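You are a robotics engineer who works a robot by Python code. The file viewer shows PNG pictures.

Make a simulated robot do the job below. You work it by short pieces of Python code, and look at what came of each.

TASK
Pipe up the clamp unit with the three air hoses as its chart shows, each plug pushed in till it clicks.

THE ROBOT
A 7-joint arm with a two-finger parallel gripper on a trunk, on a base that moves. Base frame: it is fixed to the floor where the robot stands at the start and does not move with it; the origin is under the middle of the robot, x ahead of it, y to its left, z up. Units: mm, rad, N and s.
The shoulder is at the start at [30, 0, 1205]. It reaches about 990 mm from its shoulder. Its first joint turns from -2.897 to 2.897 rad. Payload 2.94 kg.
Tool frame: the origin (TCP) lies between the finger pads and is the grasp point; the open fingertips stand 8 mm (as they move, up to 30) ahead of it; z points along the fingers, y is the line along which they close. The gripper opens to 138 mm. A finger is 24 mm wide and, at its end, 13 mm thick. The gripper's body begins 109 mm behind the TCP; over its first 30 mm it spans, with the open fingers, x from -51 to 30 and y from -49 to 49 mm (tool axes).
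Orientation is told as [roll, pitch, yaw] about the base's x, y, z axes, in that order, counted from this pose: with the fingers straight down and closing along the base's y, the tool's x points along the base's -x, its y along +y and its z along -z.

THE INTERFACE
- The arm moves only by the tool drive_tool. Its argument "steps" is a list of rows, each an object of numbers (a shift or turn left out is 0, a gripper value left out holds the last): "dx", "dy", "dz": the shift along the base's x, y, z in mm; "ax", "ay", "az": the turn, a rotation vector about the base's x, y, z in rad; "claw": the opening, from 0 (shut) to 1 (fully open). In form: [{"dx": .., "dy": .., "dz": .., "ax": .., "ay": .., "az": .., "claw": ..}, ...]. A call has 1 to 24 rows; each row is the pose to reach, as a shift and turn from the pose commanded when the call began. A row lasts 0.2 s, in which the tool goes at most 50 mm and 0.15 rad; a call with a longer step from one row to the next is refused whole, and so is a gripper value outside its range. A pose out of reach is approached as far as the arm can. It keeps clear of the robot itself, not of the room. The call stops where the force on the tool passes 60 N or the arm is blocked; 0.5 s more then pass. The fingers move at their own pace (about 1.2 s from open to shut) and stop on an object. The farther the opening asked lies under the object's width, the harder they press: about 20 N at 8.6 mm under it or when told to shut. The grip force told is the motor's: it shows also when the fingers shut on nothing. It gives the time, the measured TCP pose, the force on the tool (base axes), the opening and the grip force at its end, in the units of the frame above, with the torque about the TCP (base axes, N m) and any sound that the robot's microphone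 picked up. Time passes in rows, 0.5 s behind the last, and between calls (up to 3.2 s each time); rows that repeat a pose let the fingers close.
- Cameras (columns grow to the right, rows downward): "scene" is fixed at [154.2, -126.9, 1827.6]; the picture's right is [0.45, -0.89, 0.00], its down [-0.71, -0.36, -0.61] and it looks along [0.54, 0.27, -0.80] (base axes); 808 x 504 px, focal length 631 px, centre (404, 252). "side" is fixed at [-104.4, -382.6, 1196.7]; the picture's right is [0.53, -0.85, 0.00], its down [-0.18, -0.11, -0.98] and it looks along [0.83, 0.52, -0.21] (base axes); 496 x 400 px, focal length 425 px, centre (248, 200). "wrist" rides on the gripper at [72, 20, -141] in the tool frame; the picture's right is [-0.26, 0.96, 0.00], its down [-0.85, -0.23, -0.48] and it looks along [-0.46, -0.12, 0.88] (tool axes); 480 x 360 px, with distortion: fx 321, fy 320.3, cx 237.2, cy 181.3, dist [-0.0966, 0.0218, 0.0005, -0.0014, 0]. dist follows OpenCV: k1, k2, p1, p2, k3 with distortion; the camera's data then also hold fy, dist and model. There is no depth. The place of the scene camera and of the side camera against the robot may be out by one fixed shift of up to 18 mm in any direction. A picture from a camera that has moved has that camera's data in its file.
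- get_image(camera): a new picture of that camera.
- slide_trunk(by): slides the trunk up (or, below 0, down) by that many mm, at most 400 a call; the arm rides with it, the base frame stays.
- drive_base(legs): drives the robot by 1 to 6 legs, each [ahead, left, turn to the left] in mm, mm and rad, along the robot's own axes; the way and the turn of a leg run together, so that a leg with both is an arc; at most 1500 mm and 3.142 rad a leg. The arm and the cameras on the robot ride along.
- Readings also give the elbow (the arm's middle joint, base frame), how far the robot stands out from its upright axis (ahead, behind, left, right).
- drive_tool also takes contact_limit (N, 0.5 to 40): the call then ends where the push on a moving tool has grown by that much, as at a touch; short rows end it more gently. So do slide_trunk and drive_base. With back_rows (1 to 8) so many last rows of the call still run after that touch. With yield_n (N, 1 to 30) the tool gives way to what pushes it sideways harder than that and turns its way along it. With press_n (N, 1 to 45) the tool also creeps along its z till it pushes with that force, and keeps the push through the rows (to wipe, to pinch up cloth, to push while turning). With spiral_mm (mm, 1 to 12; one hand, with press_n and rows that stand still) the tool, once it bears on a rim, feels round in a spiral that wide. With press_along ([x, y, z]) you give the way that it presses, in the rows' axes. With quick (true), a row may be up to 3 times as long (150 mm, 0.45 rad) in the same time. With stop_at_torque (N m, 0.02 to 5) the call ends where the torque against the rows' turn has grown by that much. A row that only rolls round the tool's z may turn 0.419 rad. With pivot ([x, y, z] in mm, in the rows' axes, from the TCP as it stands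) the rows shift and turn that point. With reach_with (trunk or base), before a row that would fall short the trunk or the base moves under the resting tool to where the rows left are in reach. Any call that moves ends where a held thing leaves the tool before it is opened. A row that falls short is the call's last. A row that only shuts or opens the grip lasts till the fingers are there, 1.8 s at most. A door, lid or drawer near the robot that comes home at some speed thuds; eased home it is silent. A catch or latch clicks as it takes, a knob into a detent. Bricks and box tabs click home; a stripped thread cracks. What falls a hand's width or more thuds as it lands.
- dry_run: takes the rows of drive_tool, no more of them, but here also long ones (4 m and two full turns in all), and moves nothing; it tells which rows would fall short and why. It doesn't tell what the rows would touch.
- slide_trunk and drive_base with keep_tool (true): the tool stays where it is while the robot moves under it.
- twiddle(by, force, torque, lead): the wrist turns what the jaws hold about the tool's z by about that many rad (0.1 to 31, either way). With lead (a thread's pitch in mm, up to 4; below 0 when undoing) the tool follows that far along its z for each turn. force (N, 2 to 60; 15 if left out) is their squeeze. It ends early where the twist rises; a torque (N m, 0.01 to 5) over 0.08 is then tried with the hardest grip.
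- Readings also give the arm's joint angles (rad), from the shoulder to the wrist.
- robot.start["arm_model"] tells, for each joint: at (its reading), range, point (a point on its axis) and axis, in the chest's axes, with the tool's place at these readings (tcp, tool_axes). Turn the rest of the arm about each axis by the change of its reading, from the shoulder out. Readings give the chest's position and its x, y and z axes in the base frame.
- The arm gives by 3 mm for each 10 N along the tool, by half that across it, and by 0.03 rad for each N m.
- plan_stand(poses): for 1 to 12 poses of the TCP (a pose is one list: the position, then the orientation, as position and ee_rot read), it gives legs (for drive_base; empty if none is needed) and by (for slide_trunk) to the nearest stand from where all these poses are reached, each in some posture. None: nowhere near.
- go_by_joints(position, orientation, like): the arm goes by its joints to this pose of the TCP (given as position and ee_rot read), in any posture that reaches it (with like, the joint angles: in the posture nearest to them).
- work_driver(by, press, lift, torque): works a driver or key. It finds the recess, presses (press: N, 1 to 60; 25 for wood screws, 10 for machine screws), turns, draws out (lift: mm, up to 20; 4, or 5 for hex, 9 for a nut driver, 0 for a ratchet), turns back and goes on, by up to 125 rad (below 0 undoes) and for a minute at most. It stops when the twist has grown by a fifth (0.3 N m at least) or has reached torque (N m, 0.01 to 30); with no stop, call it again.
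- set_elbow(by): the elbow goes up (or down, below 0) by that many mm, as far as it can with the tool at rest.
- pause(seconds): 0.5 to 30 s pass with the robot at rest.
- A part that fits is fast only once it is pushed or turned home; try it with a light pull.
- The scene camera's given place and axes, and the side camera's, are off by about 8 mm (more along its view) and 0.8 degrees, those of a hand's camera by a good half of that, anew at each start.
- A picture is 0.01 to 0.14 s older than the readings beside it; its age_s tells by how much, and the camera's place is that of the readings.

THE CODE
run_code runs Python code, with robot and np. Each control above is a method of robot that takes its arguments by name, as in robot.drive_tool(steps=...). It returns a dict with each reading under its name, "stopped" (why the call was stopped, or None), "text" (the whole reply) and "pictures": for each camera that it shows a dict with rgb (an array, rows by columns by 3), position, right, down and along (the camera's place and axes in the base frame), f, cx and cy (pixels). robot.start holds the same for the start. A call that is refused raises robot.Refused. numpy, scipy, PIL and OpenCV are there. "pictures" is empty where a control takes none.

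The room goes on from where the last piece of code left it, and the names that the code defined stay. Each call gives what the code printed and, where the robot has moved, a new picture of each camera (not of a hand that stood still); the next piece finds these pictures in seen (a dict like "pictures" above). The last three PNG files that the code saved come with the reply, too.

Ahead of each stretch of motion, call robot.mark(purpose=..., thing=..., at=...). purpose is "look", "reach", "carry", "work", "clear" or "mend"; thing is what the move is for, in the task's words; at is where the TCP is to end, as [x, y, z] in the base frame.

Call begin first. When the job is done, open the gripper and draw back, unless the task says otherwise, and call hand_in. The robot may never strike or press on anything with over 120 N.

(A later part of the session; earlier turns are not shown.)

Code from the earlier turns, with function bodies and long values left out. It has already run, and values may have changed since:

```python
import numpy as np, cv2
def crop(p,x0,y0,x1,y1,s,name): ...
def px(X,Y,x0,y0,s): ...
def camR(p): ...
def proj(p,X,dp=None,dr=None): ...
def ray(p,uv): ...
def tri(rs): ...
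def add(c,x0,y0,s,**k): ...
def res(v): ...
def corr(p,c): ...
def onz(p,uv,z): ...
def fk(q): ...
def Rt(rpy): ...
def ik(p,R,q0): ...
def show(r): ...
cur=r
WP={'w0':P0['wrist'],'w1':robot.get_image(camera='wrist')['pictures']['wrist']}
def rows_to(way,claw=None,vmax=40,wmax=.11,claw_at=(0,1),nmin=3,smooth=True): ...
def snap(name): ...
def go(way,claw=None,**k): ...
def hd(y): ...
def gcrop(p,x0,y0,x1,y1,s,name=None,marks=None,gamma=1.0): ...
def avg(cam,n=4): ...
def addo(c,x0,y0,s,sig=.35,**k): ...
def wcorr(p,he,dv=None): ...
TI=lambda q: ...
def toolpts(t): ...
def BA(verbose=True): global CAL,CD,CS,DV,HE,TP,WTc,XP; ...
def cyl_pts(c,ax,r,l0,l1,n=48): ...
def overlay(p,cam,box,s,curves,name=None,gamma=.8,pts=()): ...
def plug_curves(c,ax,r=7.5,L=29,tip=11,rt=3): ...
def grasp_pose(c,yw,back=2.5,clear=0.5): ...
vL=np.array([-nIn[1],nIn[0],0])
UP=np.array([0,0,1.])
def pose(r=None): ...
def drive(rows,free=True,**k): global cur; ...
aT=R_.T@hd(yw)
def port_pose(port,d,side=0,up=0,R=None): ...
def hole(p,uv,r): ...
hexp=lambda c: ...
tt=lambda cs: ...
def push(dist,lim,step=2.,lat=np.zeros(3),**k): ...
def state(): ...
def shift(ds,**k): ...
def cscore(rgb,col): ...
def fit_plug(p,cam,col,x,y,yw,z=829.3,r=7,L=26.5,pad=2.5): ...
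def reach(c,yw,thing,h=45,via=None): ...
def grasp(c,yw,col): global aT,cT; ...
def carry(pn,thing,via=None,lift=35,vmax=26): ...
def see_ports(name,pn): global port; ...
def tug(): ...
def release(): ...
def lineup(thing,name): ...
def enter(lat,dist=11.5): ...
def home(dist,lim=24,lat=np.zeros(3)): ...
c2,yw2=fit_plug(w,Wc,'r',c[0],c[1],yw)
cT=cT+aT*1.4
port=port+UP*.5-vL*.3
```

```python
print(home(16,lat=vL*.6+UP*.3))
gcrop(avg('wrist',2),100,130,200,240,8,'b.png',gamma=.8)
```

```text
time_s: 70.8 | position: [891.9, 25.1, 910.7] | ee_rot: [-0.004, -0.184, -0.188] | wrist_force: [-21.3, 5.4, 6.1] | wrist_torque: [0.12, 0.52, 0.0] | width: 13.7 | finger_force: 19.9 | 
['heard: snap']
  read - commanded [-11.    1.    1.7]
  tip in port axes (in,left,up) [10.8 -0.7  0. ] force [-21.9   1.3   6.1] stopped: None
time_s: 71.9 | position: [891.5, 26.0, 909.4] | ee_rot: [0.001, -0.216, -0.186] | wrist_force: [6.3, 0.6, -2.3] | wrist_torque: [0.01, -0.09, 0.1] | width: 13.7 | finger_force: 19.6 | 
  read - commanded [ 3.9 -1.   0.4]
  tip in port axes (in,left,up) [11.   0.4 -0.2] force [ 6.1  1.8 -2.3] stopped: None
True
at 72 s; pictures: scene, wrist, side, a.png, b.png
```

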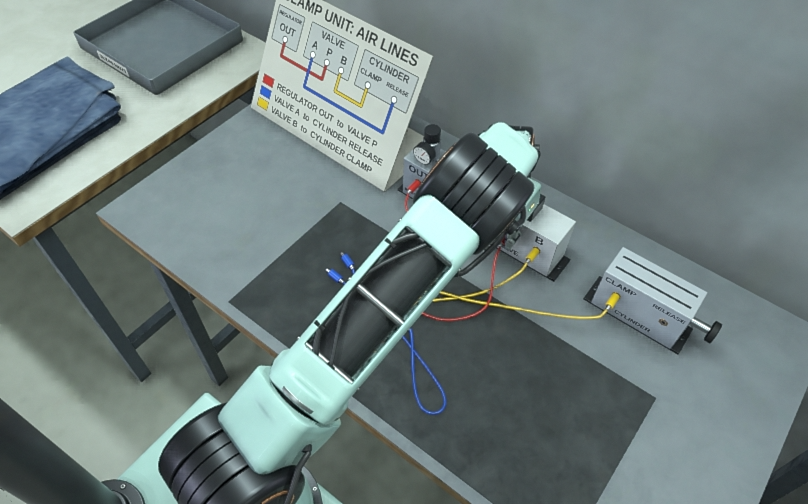

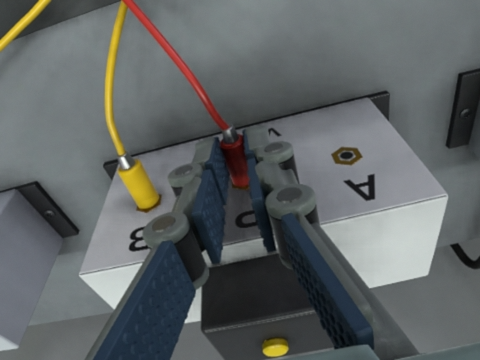

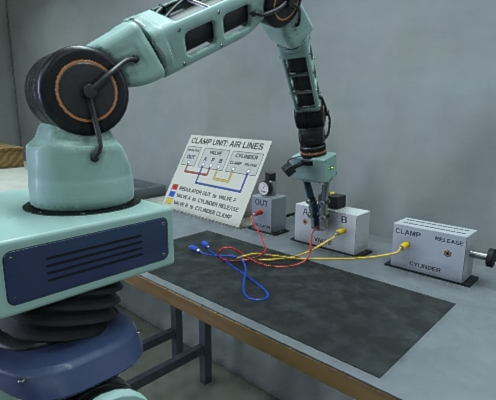

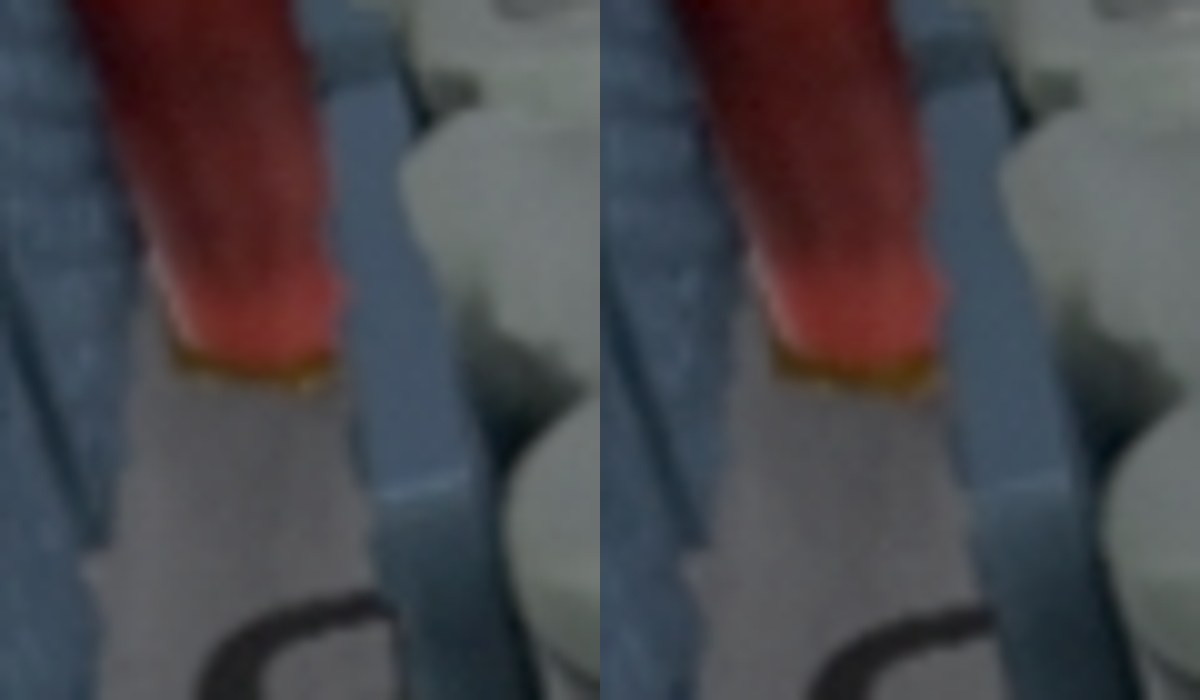

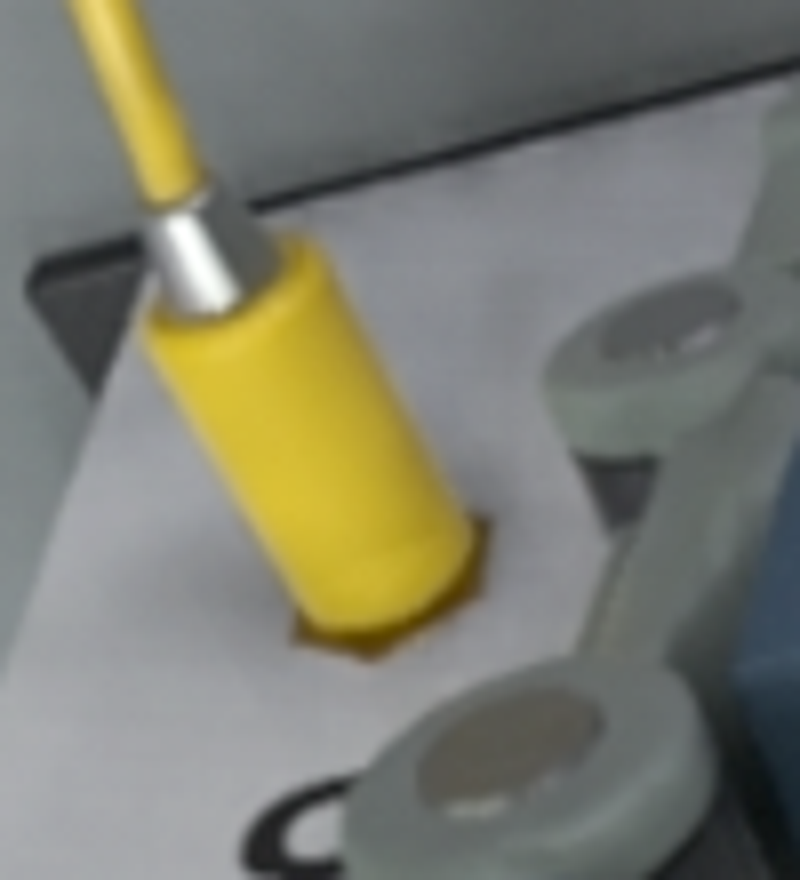

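```python
sc=avg('scene',3); cs=[]
for uv,y0 in [((347,260.5),1.03),((334,275),1.3)]:
    g=onz(CS,uv,829.3); c,yw=fit_plug(sc,CS,'b',g[0],g[1],y0); print(c,np.degrees(yw)); cs.append((c,yw))
overlay(sc,CS,(310,240,380,300),14,sum([plug_curves(c,hd(y),7,26.5) for c,y in cs],[]),'a.png')
gcrop(avg('side',3),175,205,365,315,7,'b.png')
```

```text
[749.39013901 290.68369008 829.3       ] 59.92750561546723
[707.57443572 293.45891117 829.3       ] 76.53788370680613
at 72 s; pictures: a.png, b.png
```

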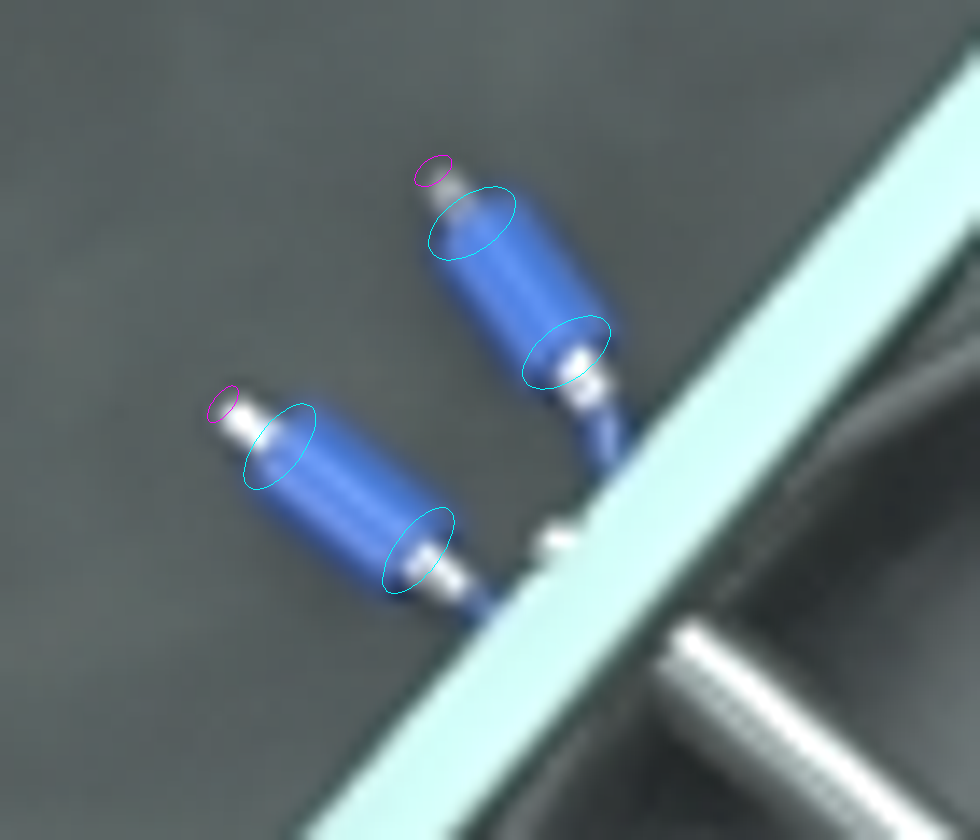

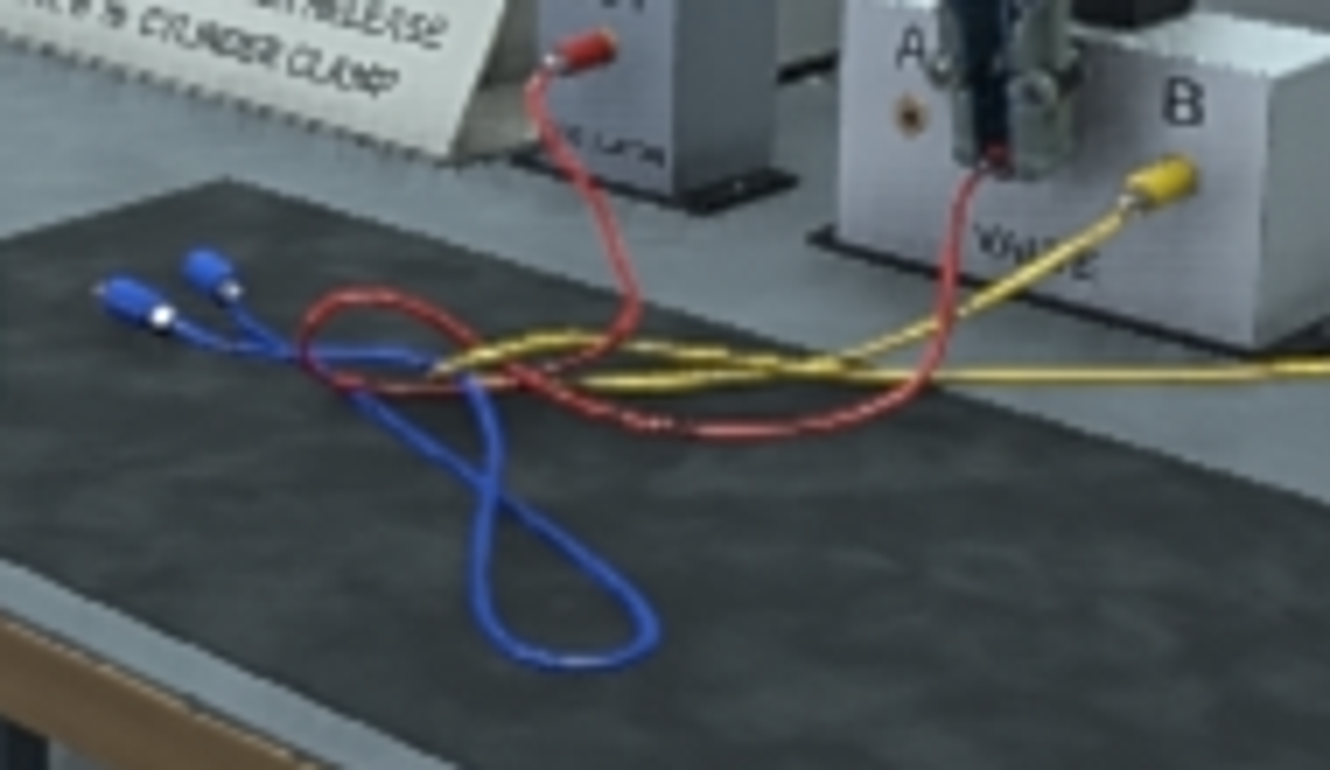

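```python
OPEN=26/138
release(); assert cur['width']>23
c,yw=cs[1]
reach(c,yw,'blue air hose, first plug',h=30,via=[(np.array([800,120,945.]),.35)])
w=snap('w22'); Wc=wcorr(w,HE); c2,yw2=fit_plug(w,Wc,'b',c[0],c[1],yw); print(c2,np.degrees(yw2))
overlay(w,Wc,(190,90,300,210),9,plug_curves(c2,hd(yw2),7,26.5),'a.png')
gcrop(avg('scene',3),320,230,520,430,5,'b.png')
```

```text
time_s: 73.3 | position: [890.5, 25.0, 909.2] | ee_rot: [0.001, -0.213, -0.187] | wrist_force: [0.5, -0.5, -0.3] | mean force: [0.82, 0.42, -0.58] | wrist_torque: [-0.01, 0.0, 0.02] | width: 25.9 | finger_force: 0.0 | 
  read - commanded [ 2.9 -2.   0.2]
16 every row is in reach
time_s: 77.0 | position: [703.7, 278.8, 885.1] | ee_rot: [-0.005, -0.209, 1.331] | wrist_force: [-0.5, 0.5, -0.4] | wrist_torque: [0.02, -0.02, 0.01] | width: 25.9 | finger_force: 0.1 | 
  read - expected [-0.6 -0.9  1.8] [-0.0021 -0.0045 -0.0059]
[710.11398763 291.43483984 829.3       ] 74.83966310859914
at 77 s; pictures: scene, wrist, side, a.png, b.png
```

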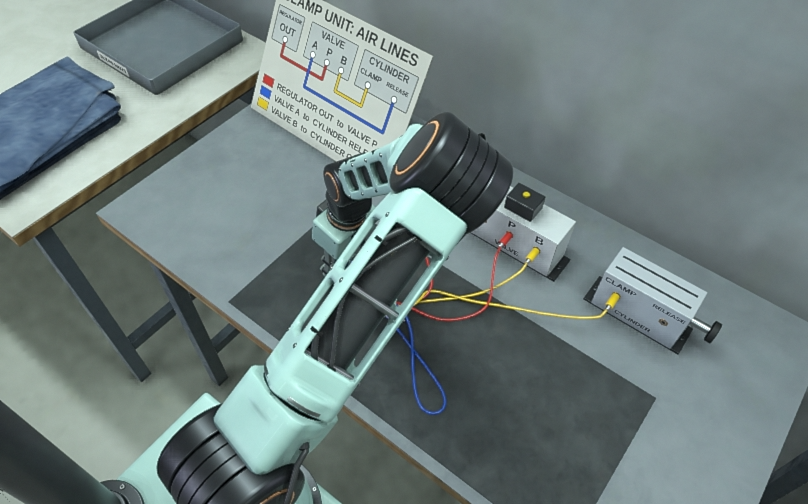

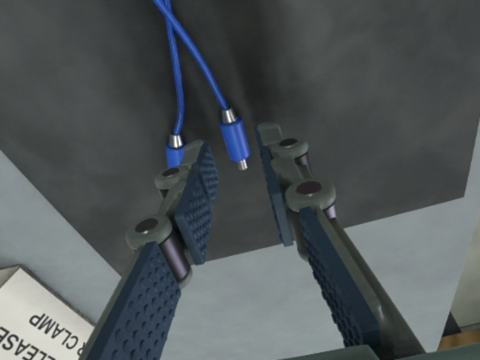

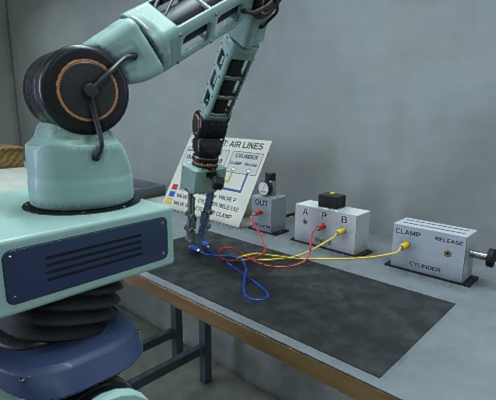

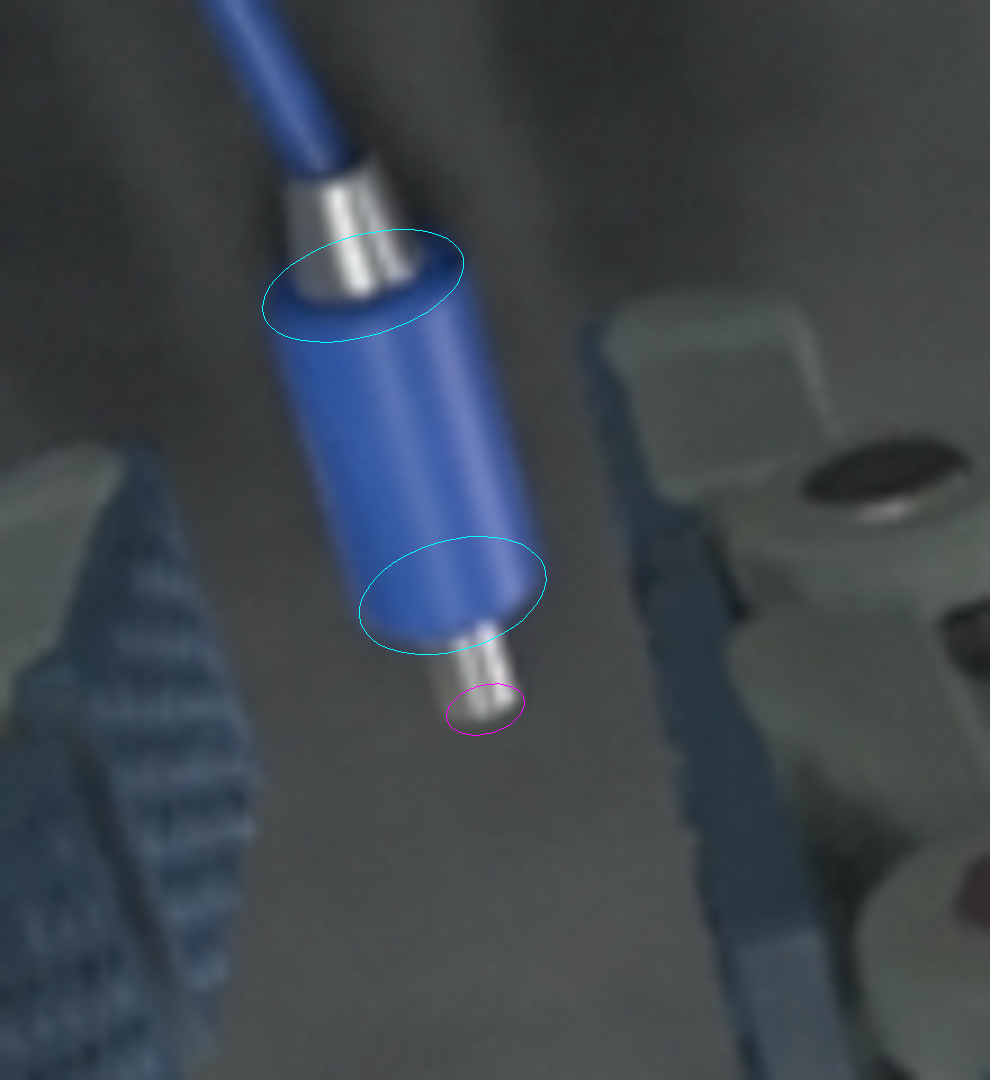

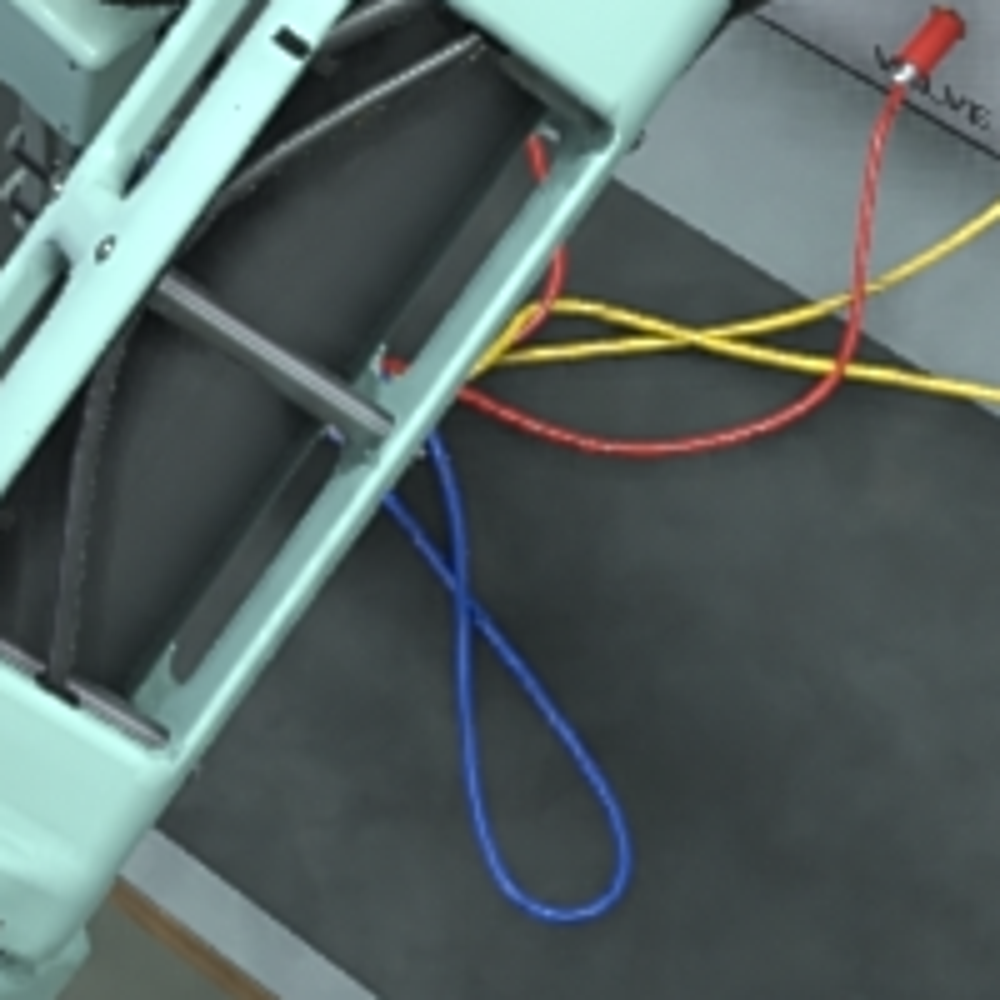

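```python
def estcam():
    p_,R_=pose(); q=dict(WTc); q['position']=p_+R_@WTc['position']; q['right'],q['down'],q['along']=camR(WTc)@R_.T; return q
c3,yw3=fit_plug(w,estcam(),'b',c2[0],c2[1],yw2); print(c3,np.degrees(yw3))
assert grasp(c3,yw3,'b')
carry('A','blue air hose plug to valve port A',via=[((765,215,925),.45)],lift=48,vmax=28)
uv=see_ports('w23','A')
```

```text
[708.59206371 292.78786962 829.3       ] 74.83924305085374
time_s: 78.9 | position: [706.6, 283.2, 853.5] | ee_rot: [-0.006, -0.209, 1.312] | wrist_force: [0.6, -0.1, -0.6] | wrist_torque: [0.02, 0.01, 0.03] | width: 25.9 | finger_force: 0.2 | 
  read - expected [ 0.2 -1.5 -0.7] [-0.0025 -0.0054  0.0046]
time_s: 79.6 | position: [706.6, 283.3, 853.5] | ee_rot: [-0.004, -0.209, 1.305] | wrist_force: [1.0, -0.3, 0.2] | mean force: [-0.2, -0.05, 0.15] | wrist_torque: [0.04, 0.0, -0.03] | width: 13.8 | finger_force: 19.8 | 
  read - expected [ 0.2 -1.  -0.6] [-0.0014 -0.0022 -0.0032]
in hand [-2.9  0.3 25.9] [-0.978 -0.001  0.208]
17 every row is in reach
time_s: 83.6 | position: [870.6, 97.6, 908.6] | ee_rot: [-0.002, -0.214, -0.185] | wrist_force: [-0.2, -0.1, -0.6] | wrist_torque: [0.0, 0.02, 0.02] | width: 13.8 | finger_force: 19.6 | 
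  read - expected [-0.4  0.4  0.6] [-0.0027 -0.0036  0.0031]
hole [248.  219.7] expected [248.  219.3]
port - fit (left,up) 0.5 0.6
at 84 s; pictures: scene, wrist, side, a.png
```

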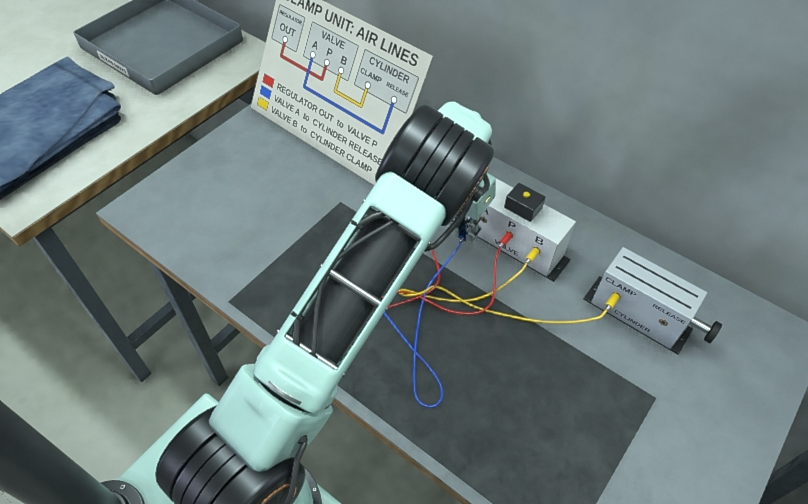

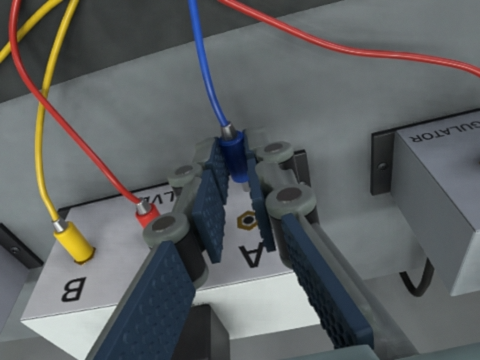

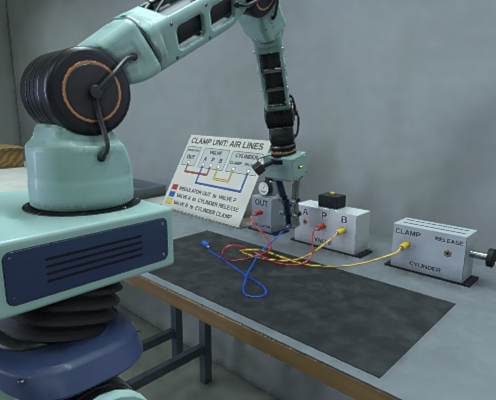

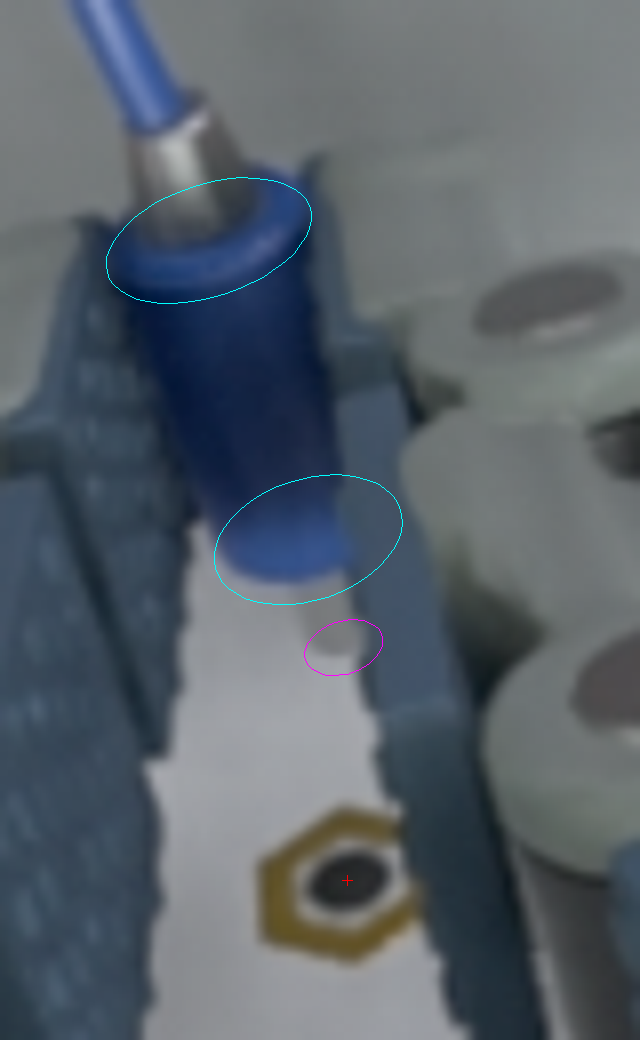

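```python
cT=cT-aT*1.1
lineup('push blue plug into valve port A','w24')
```

```text
time_s: 84.9 | position: [890.9, 87.4, 909.7] | ee_rot: [-0.003, -0.212, -0.186] | wrist_force: [-0.2, -0.3, 0.5] | wrist_torque: [-0.03, 0.01, -0.06] | width: 13.8 | finger_force: 20.1 | 
  read - commanded [ 1.3 -0.1  1.1]
at 85 s; pictures: scene, wrist, side, a.png
```

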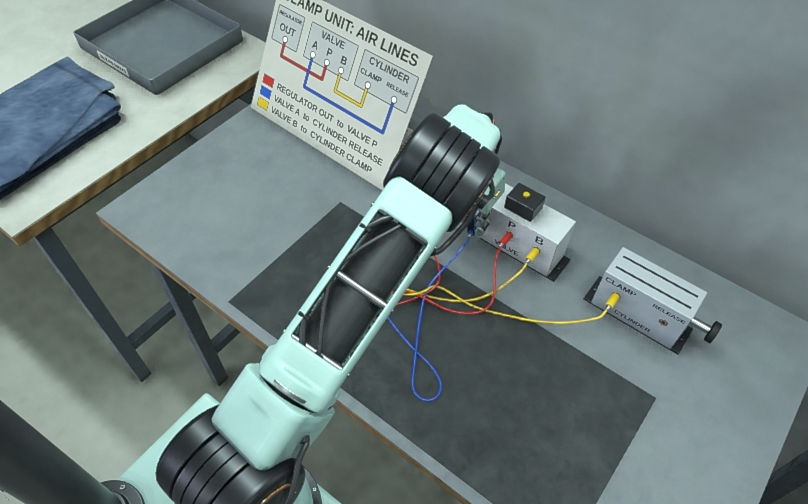

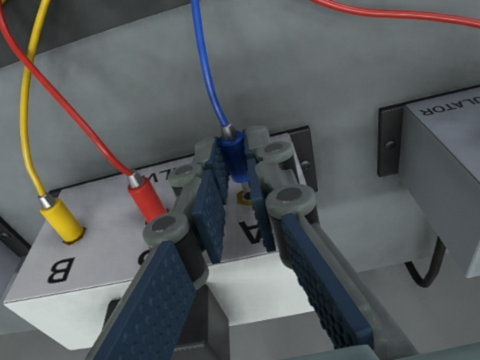

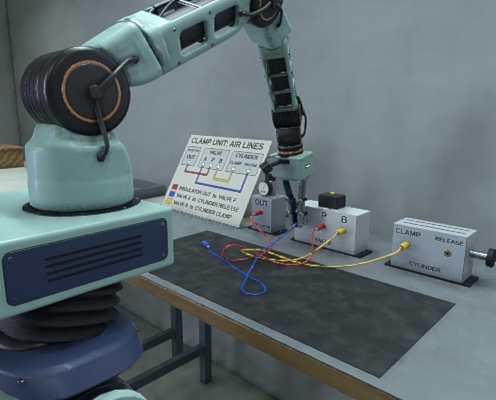

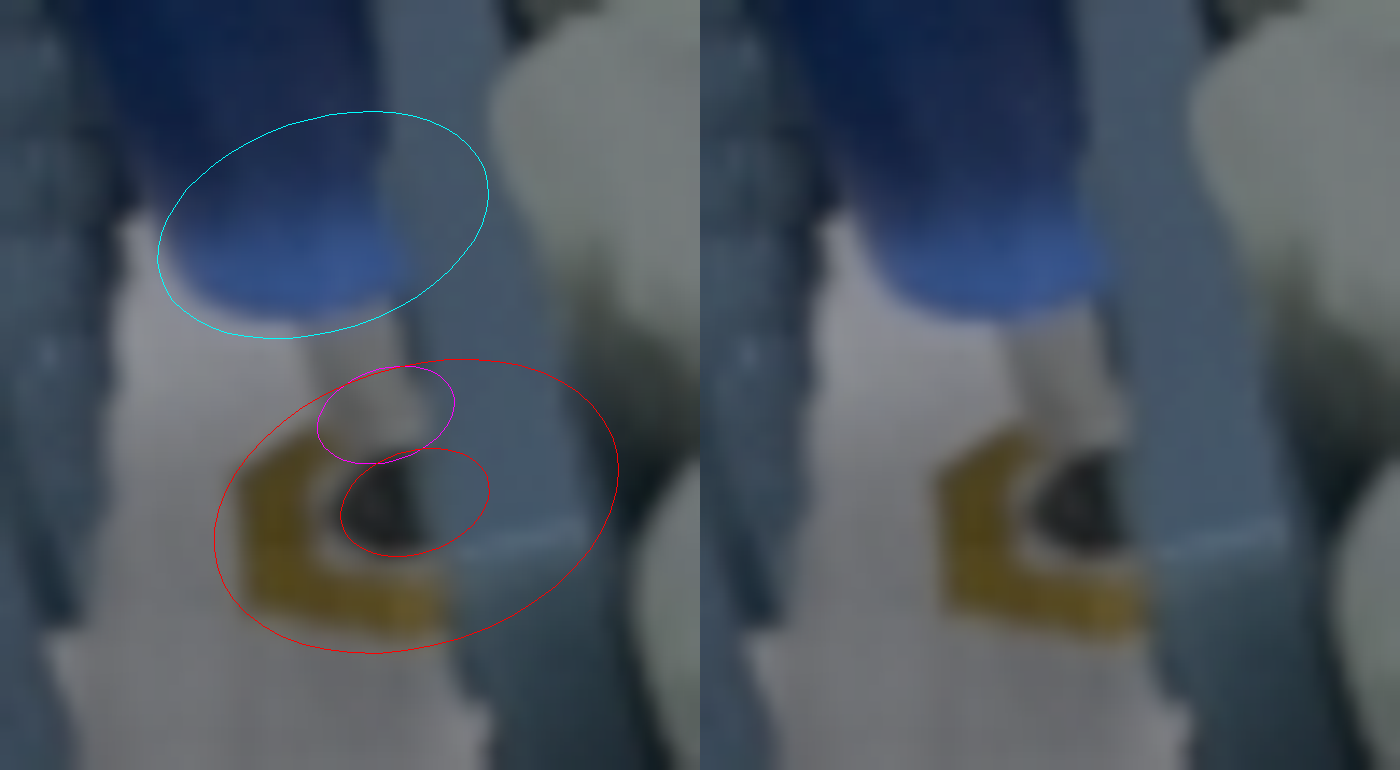

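```python
enter(-vL*.3+UP*.1)
```

```text
time_s: 86.4 | position: [899.4, 85.5, 908.6] | ee_rot: [0.001, -0.201, -0.188] | wrist_force: [-4.8, 0.5, 0.8] | wrist_torque: [0.02, 0.14, -0.03] | width: 13.8 | finger_force: 19.3 | 
  read - commanded [-1.5  0.4 -0.1]
  tip in port axes (in,left,up) [ 4.7 -0.6 -0.3] force [-4.8 -0.4  0.8] stopped: None
at 86 s; pictures: scene, wrist, side, a.png
```

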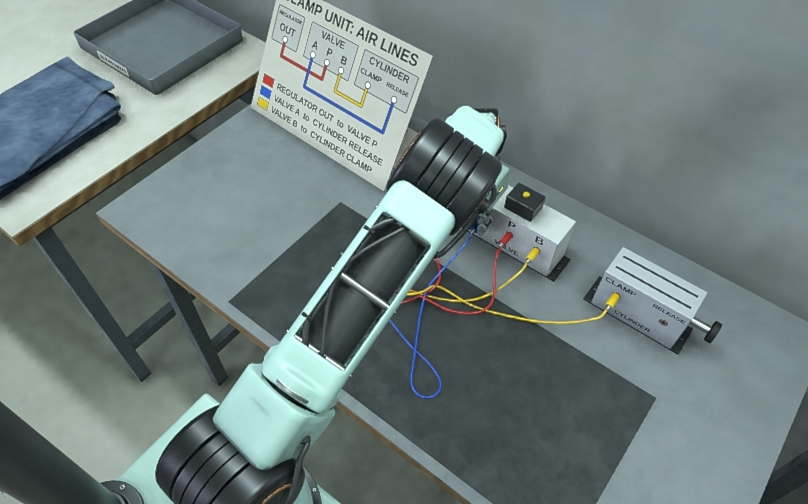

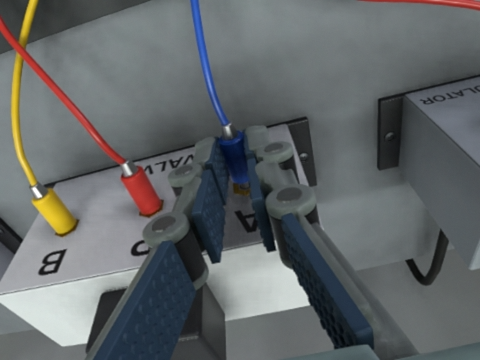

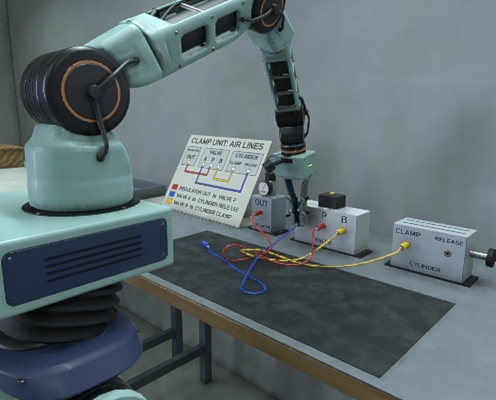

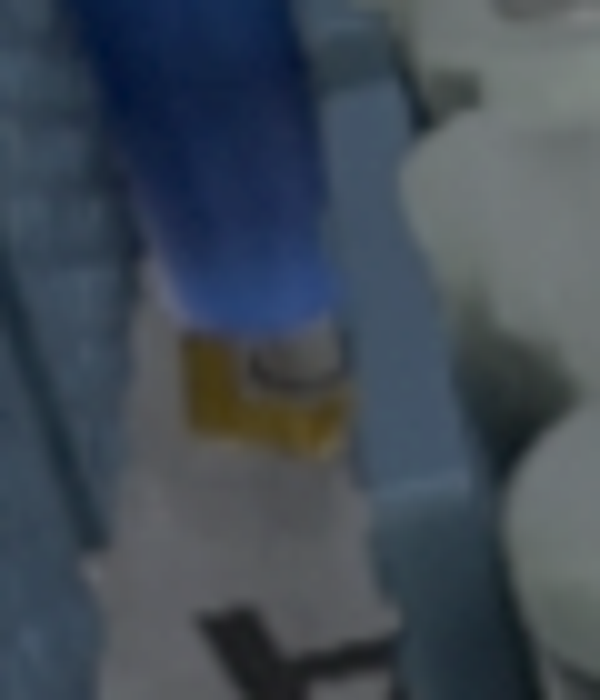

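```python
print(home(16.5,lat=UP*.3))
gcrop(avg('wrist',2),20,130,200,250,7,'b.png',gamma=.8)
gcrop(avg('side',3),175,205,365,315,7,'c.png')
```

```text
time_s: 88.7 | position: [905.1, 84.9, 909.2] | ee_rot: [-0.001, -0.183, -0.191] | wrist_force: [-21.9, 2.3, 5.5] | wrist_torque: [0.08, 0.5, -0.06] | width: 13.8 | finger_force: 20.3 | 
['heard: snap']
  read - commanded [-12.    2.9   0.2]
  tip in port axes (in,left,up) [10.  -0.3 -0.3] force [-21.9  -1.8   5.5] stopped: None
time_s: 89.7 | position: [905.3, 84.3, 909.1] | ee_rot: [0.006, -0.214, -0.189] | wrist_force: [5.3, -1.7, -0.7] | wrist_torque: [-0.04, -0.04, 0.0] | width: 13.8 | finger_force: 20.2 | 
  read - commanded [ 3.6 -0.6  0.1]
  tip in port axes (in,left,up) [11.1 -0.6  0.6] force [ 5.5 -0.7 -0.7] stopped: None
True
at 90 s; pictures: scene, wrist, side, a.png, b.png, c.png
```

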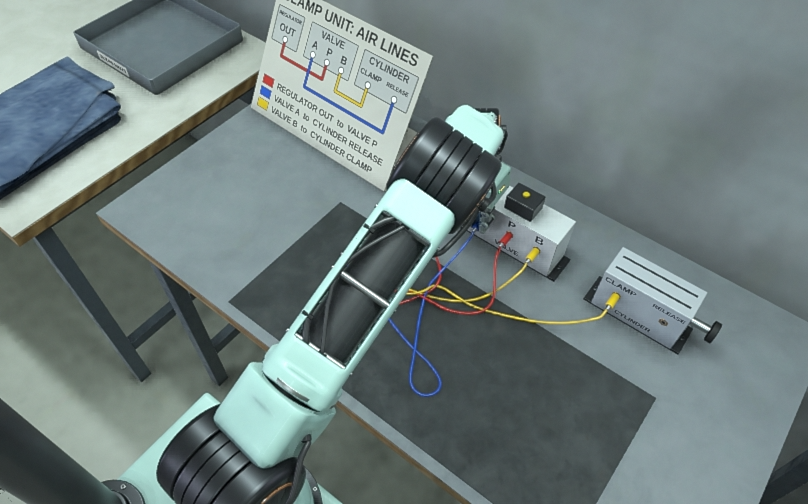

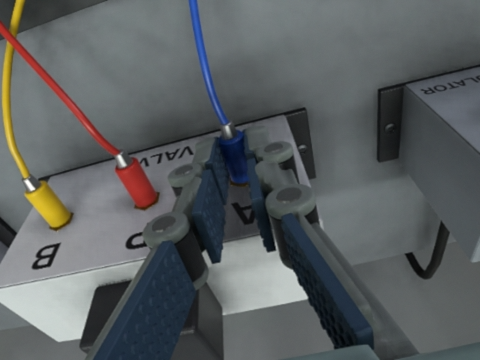

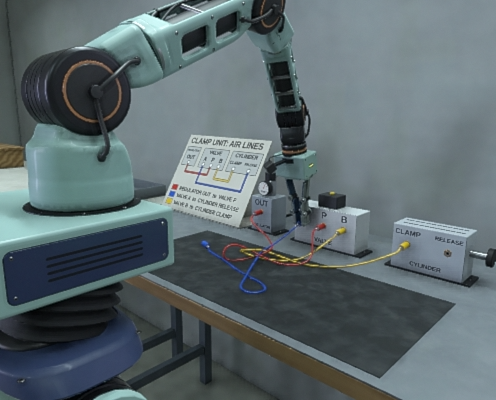

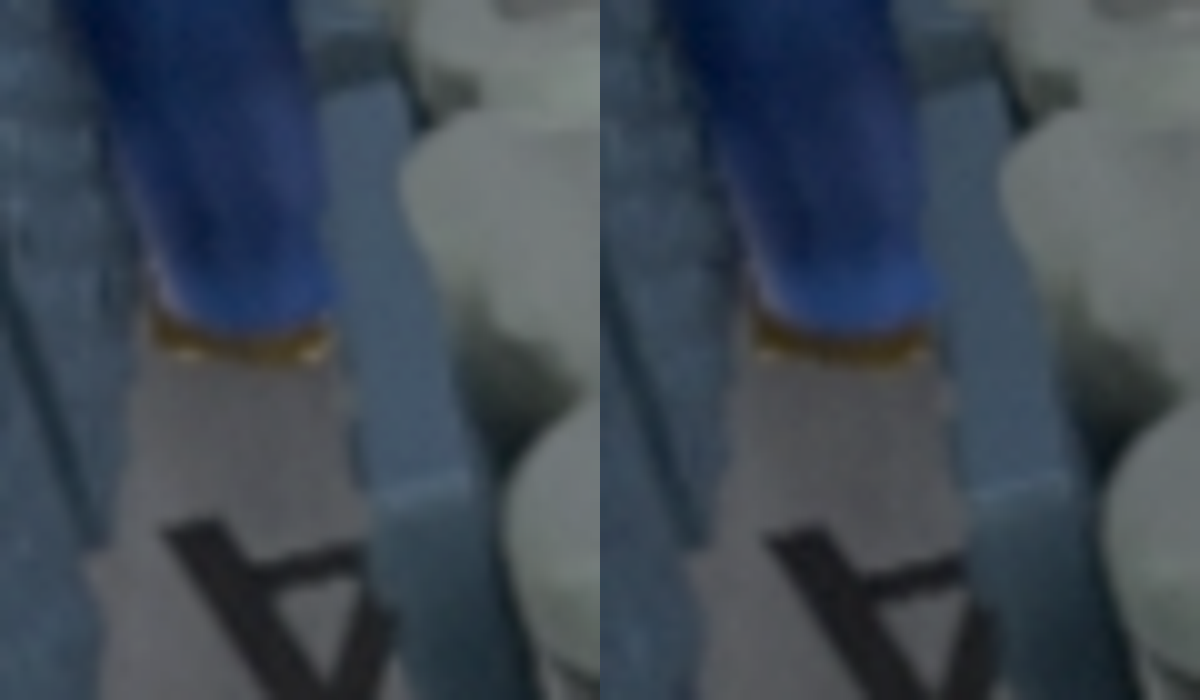

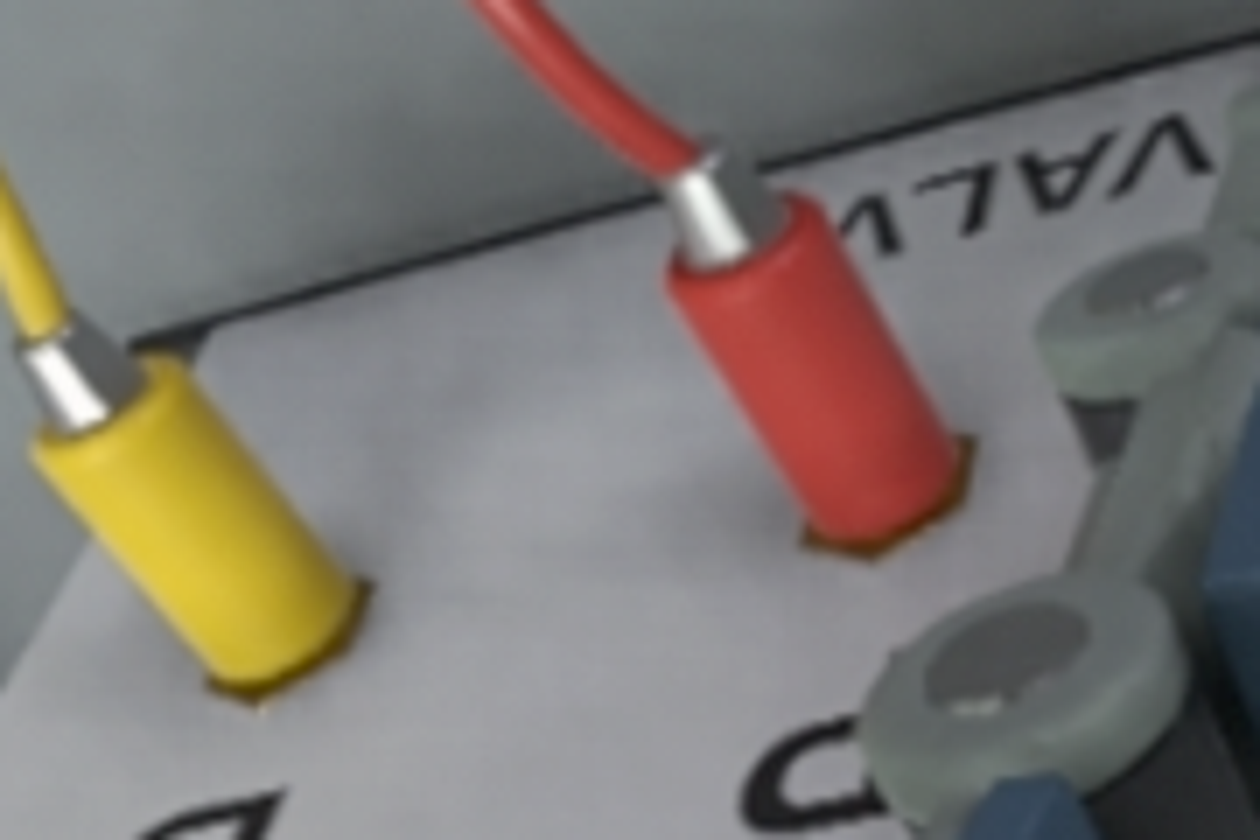

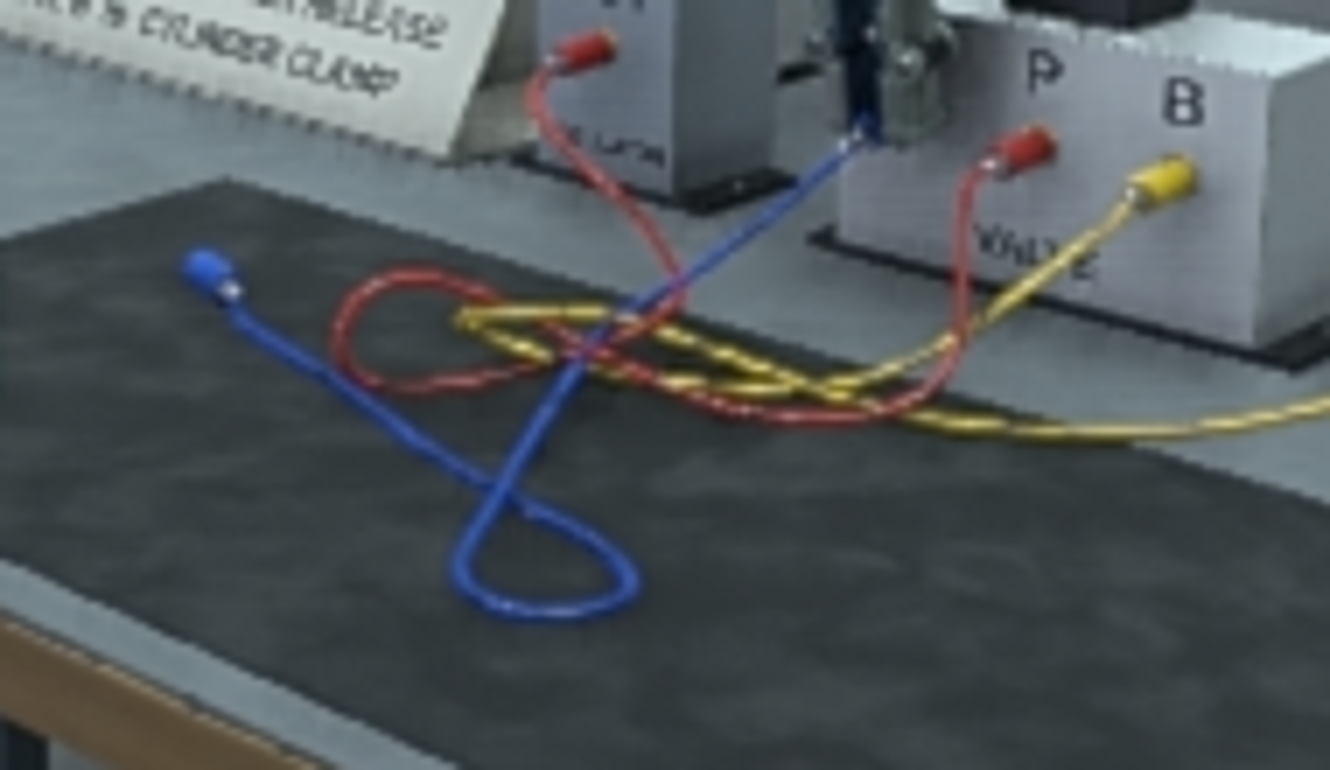

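```python
OPEN=30/138
release(); assert cur['width']>26
c,yw=cs[0]
reach(c,yw,'blue air hose, second plug',h=30,via=[(np.array([820,160,945.]),.4)])
w=snap('w25'); Wc=wcorr(w,HE); c2,yw2=fit_plug(w,Wc,'b',c[0],c[1],yw); print(c2,np.degrees(yw2))
c3,yw3=fit_plug(w,estcam(),'b',c2[0],c2[1],yw2); print(c3,np.degrees(yw3))
overlay(w,estcam(),(190,90,300,210),9,plug_curves(c3,hd(yw3),7,26.5),'a.png')
```

```text
time_s: 90.9 | position: [904.4, 84.3, 908.4] | ee_rot: [0.002, -0.213, -0.189] | wrist_force: [-0.2, -0.6, 0.7] | mean force: [0.29, -0.26, -0.61] | wrist_torque: [-0.01, 0.04, 0.01] | width: 29.8 | finger_force: 0.1 | 
  read - commanded [ 2.7 -0.6 -0.6]
14 every row is in reach
time_s: 94.2 | position: [743.7, 278.9, 884.4] | ee_rot: [0.001, -0.211, 1.043] | wrist_force: [-0.8, -0.2, 0.2] | wrist_torque: [-0.02, 0.02, 0.01] | width: 29.8 | finger_force: 0.0 | 
  read - expected [1.4 0.4 1.1] [ 0.0014  0.0003 -0.0027]
[752.93484517 288.08915724 829.3       ] 59.61021347033417
[748.89991643 288.47363641 829.3       ] 59.70109530547332
at 94 s; pictures: scene, wrist, side, a.png
```

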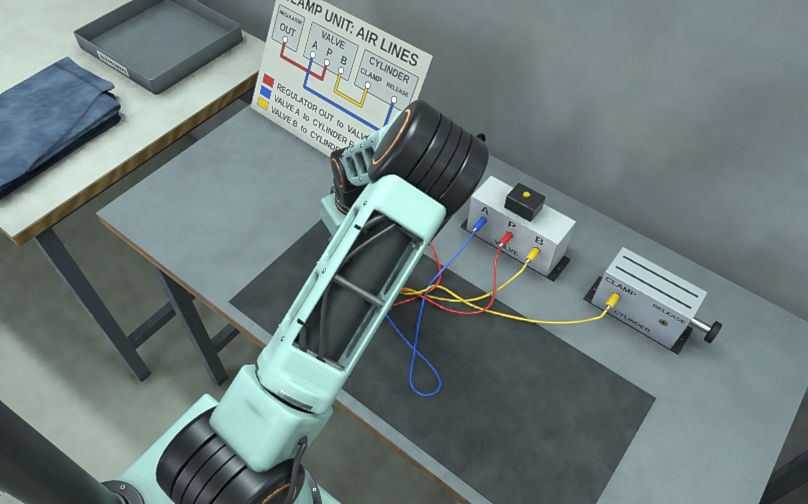

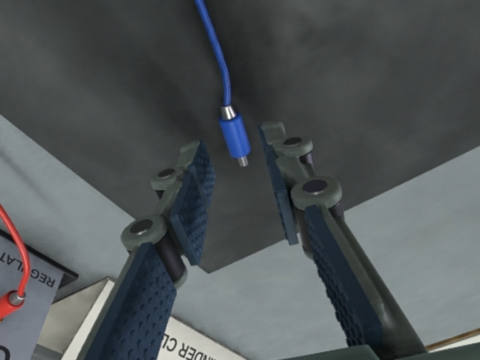

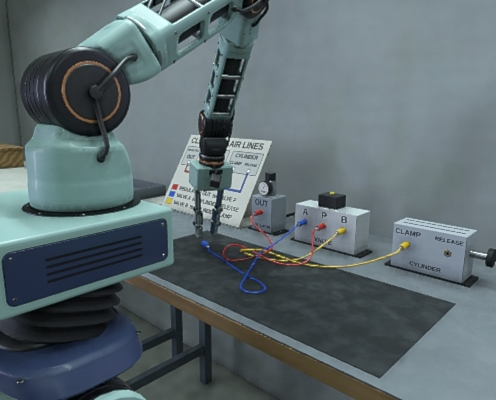

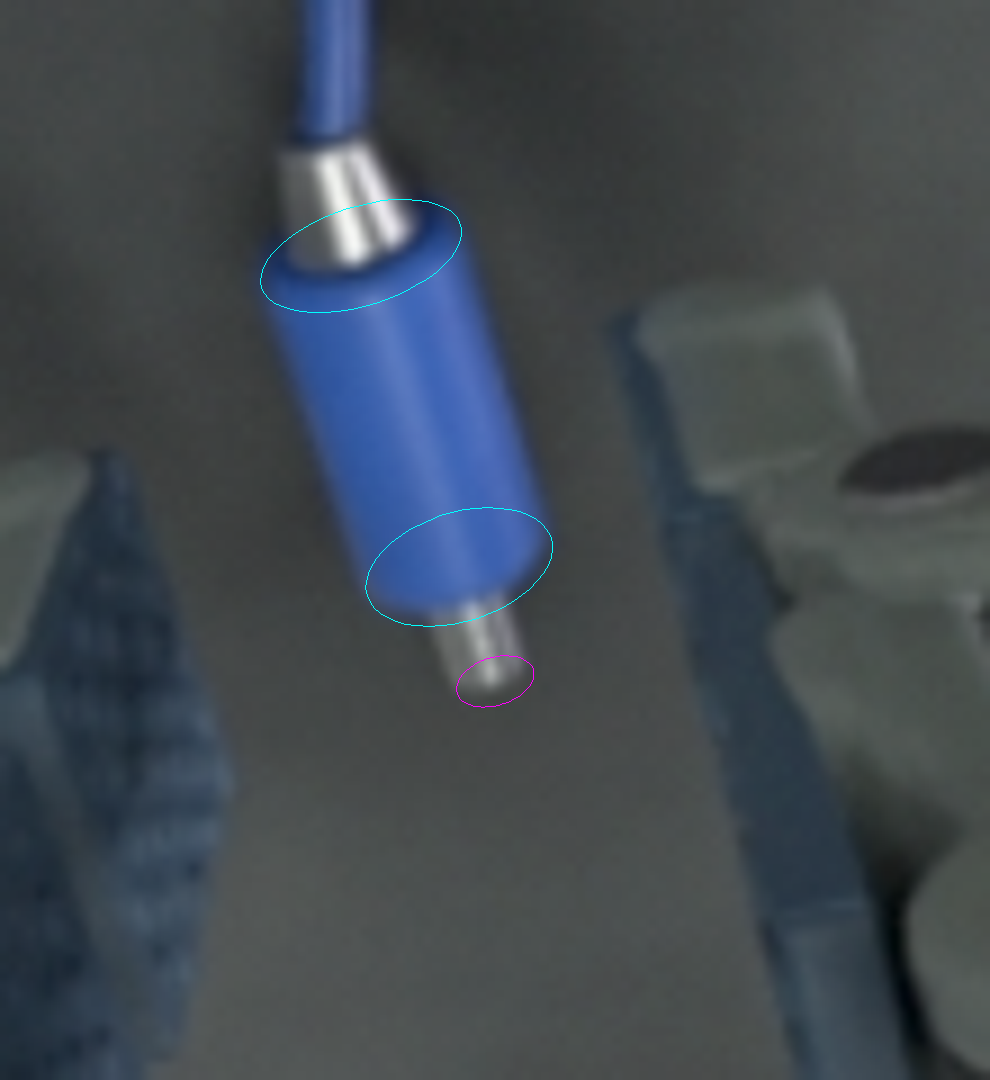

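```python
assert grasp(c3-.6*hd(yw3),yw3,'b')
carry('RE','blue air hose plug to cylinder RELEASE port',via=[((690,175,950),.3),((665,10,952),.6),((715,-185,935),.82)],lift=55,vmax=31)
uv=see_ports('w26','RE')
gcrop(avg('side',3),190,200,480,330,5,'b.png')
```

```text
time_s: 96.0 | position: [745.6, 279.8, 854.1] | ee_rot: [0.001, -0.211, 1.043] | wrist_force: [-0.2, -0.8, 0.2] | wrist_torque: [0.0, 0.01, 0.01] | width: 29.8 | finger_force: 0.0 | 
  read - expected [ 1.3 -0.9 -0.1] [0.0014 0.0003 0.0012]
time_s: 96.7 | position: [745.2, 280.9, 853.6] | ee_rot: [0.001, -0.211, 1.043] | wrist_force: [1.1, 0.3, 0.3] | mean force: [-0.08, -0.29, -0.42] | wrist_torque: [-0.02, -0.01, 0.03] | width: 14.2 | finger_force: 19.7 | 
  read - expected [ 0.5  0.4 -0.6] [0.001  0.0003 0.0009]
in hand [-2.3  0.4 25.9] [-0.978 -0.     0.209]
24 every row is in reach
time_s: 101.9 | position: [799.6, -267.8, 908.1] | ee_rot: [-0.006, -0.21, -0.189] | wrist_force: [0.4, 1.0, -0.9] | wrist_torque: [0.0, -0.01, 0.02] | width: 14.2 | finger_force: 20.5 | 
  read - expected [-0.6  2.3 -1. ] [-0.0058  0.0011 -0.0018]
hole [243.2 221.1] expected [246.6 220.1]
port - fit (left,up) -2.2 0.9
at 102 s; pictures: scene, wrist, side, a.png, b.png
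```

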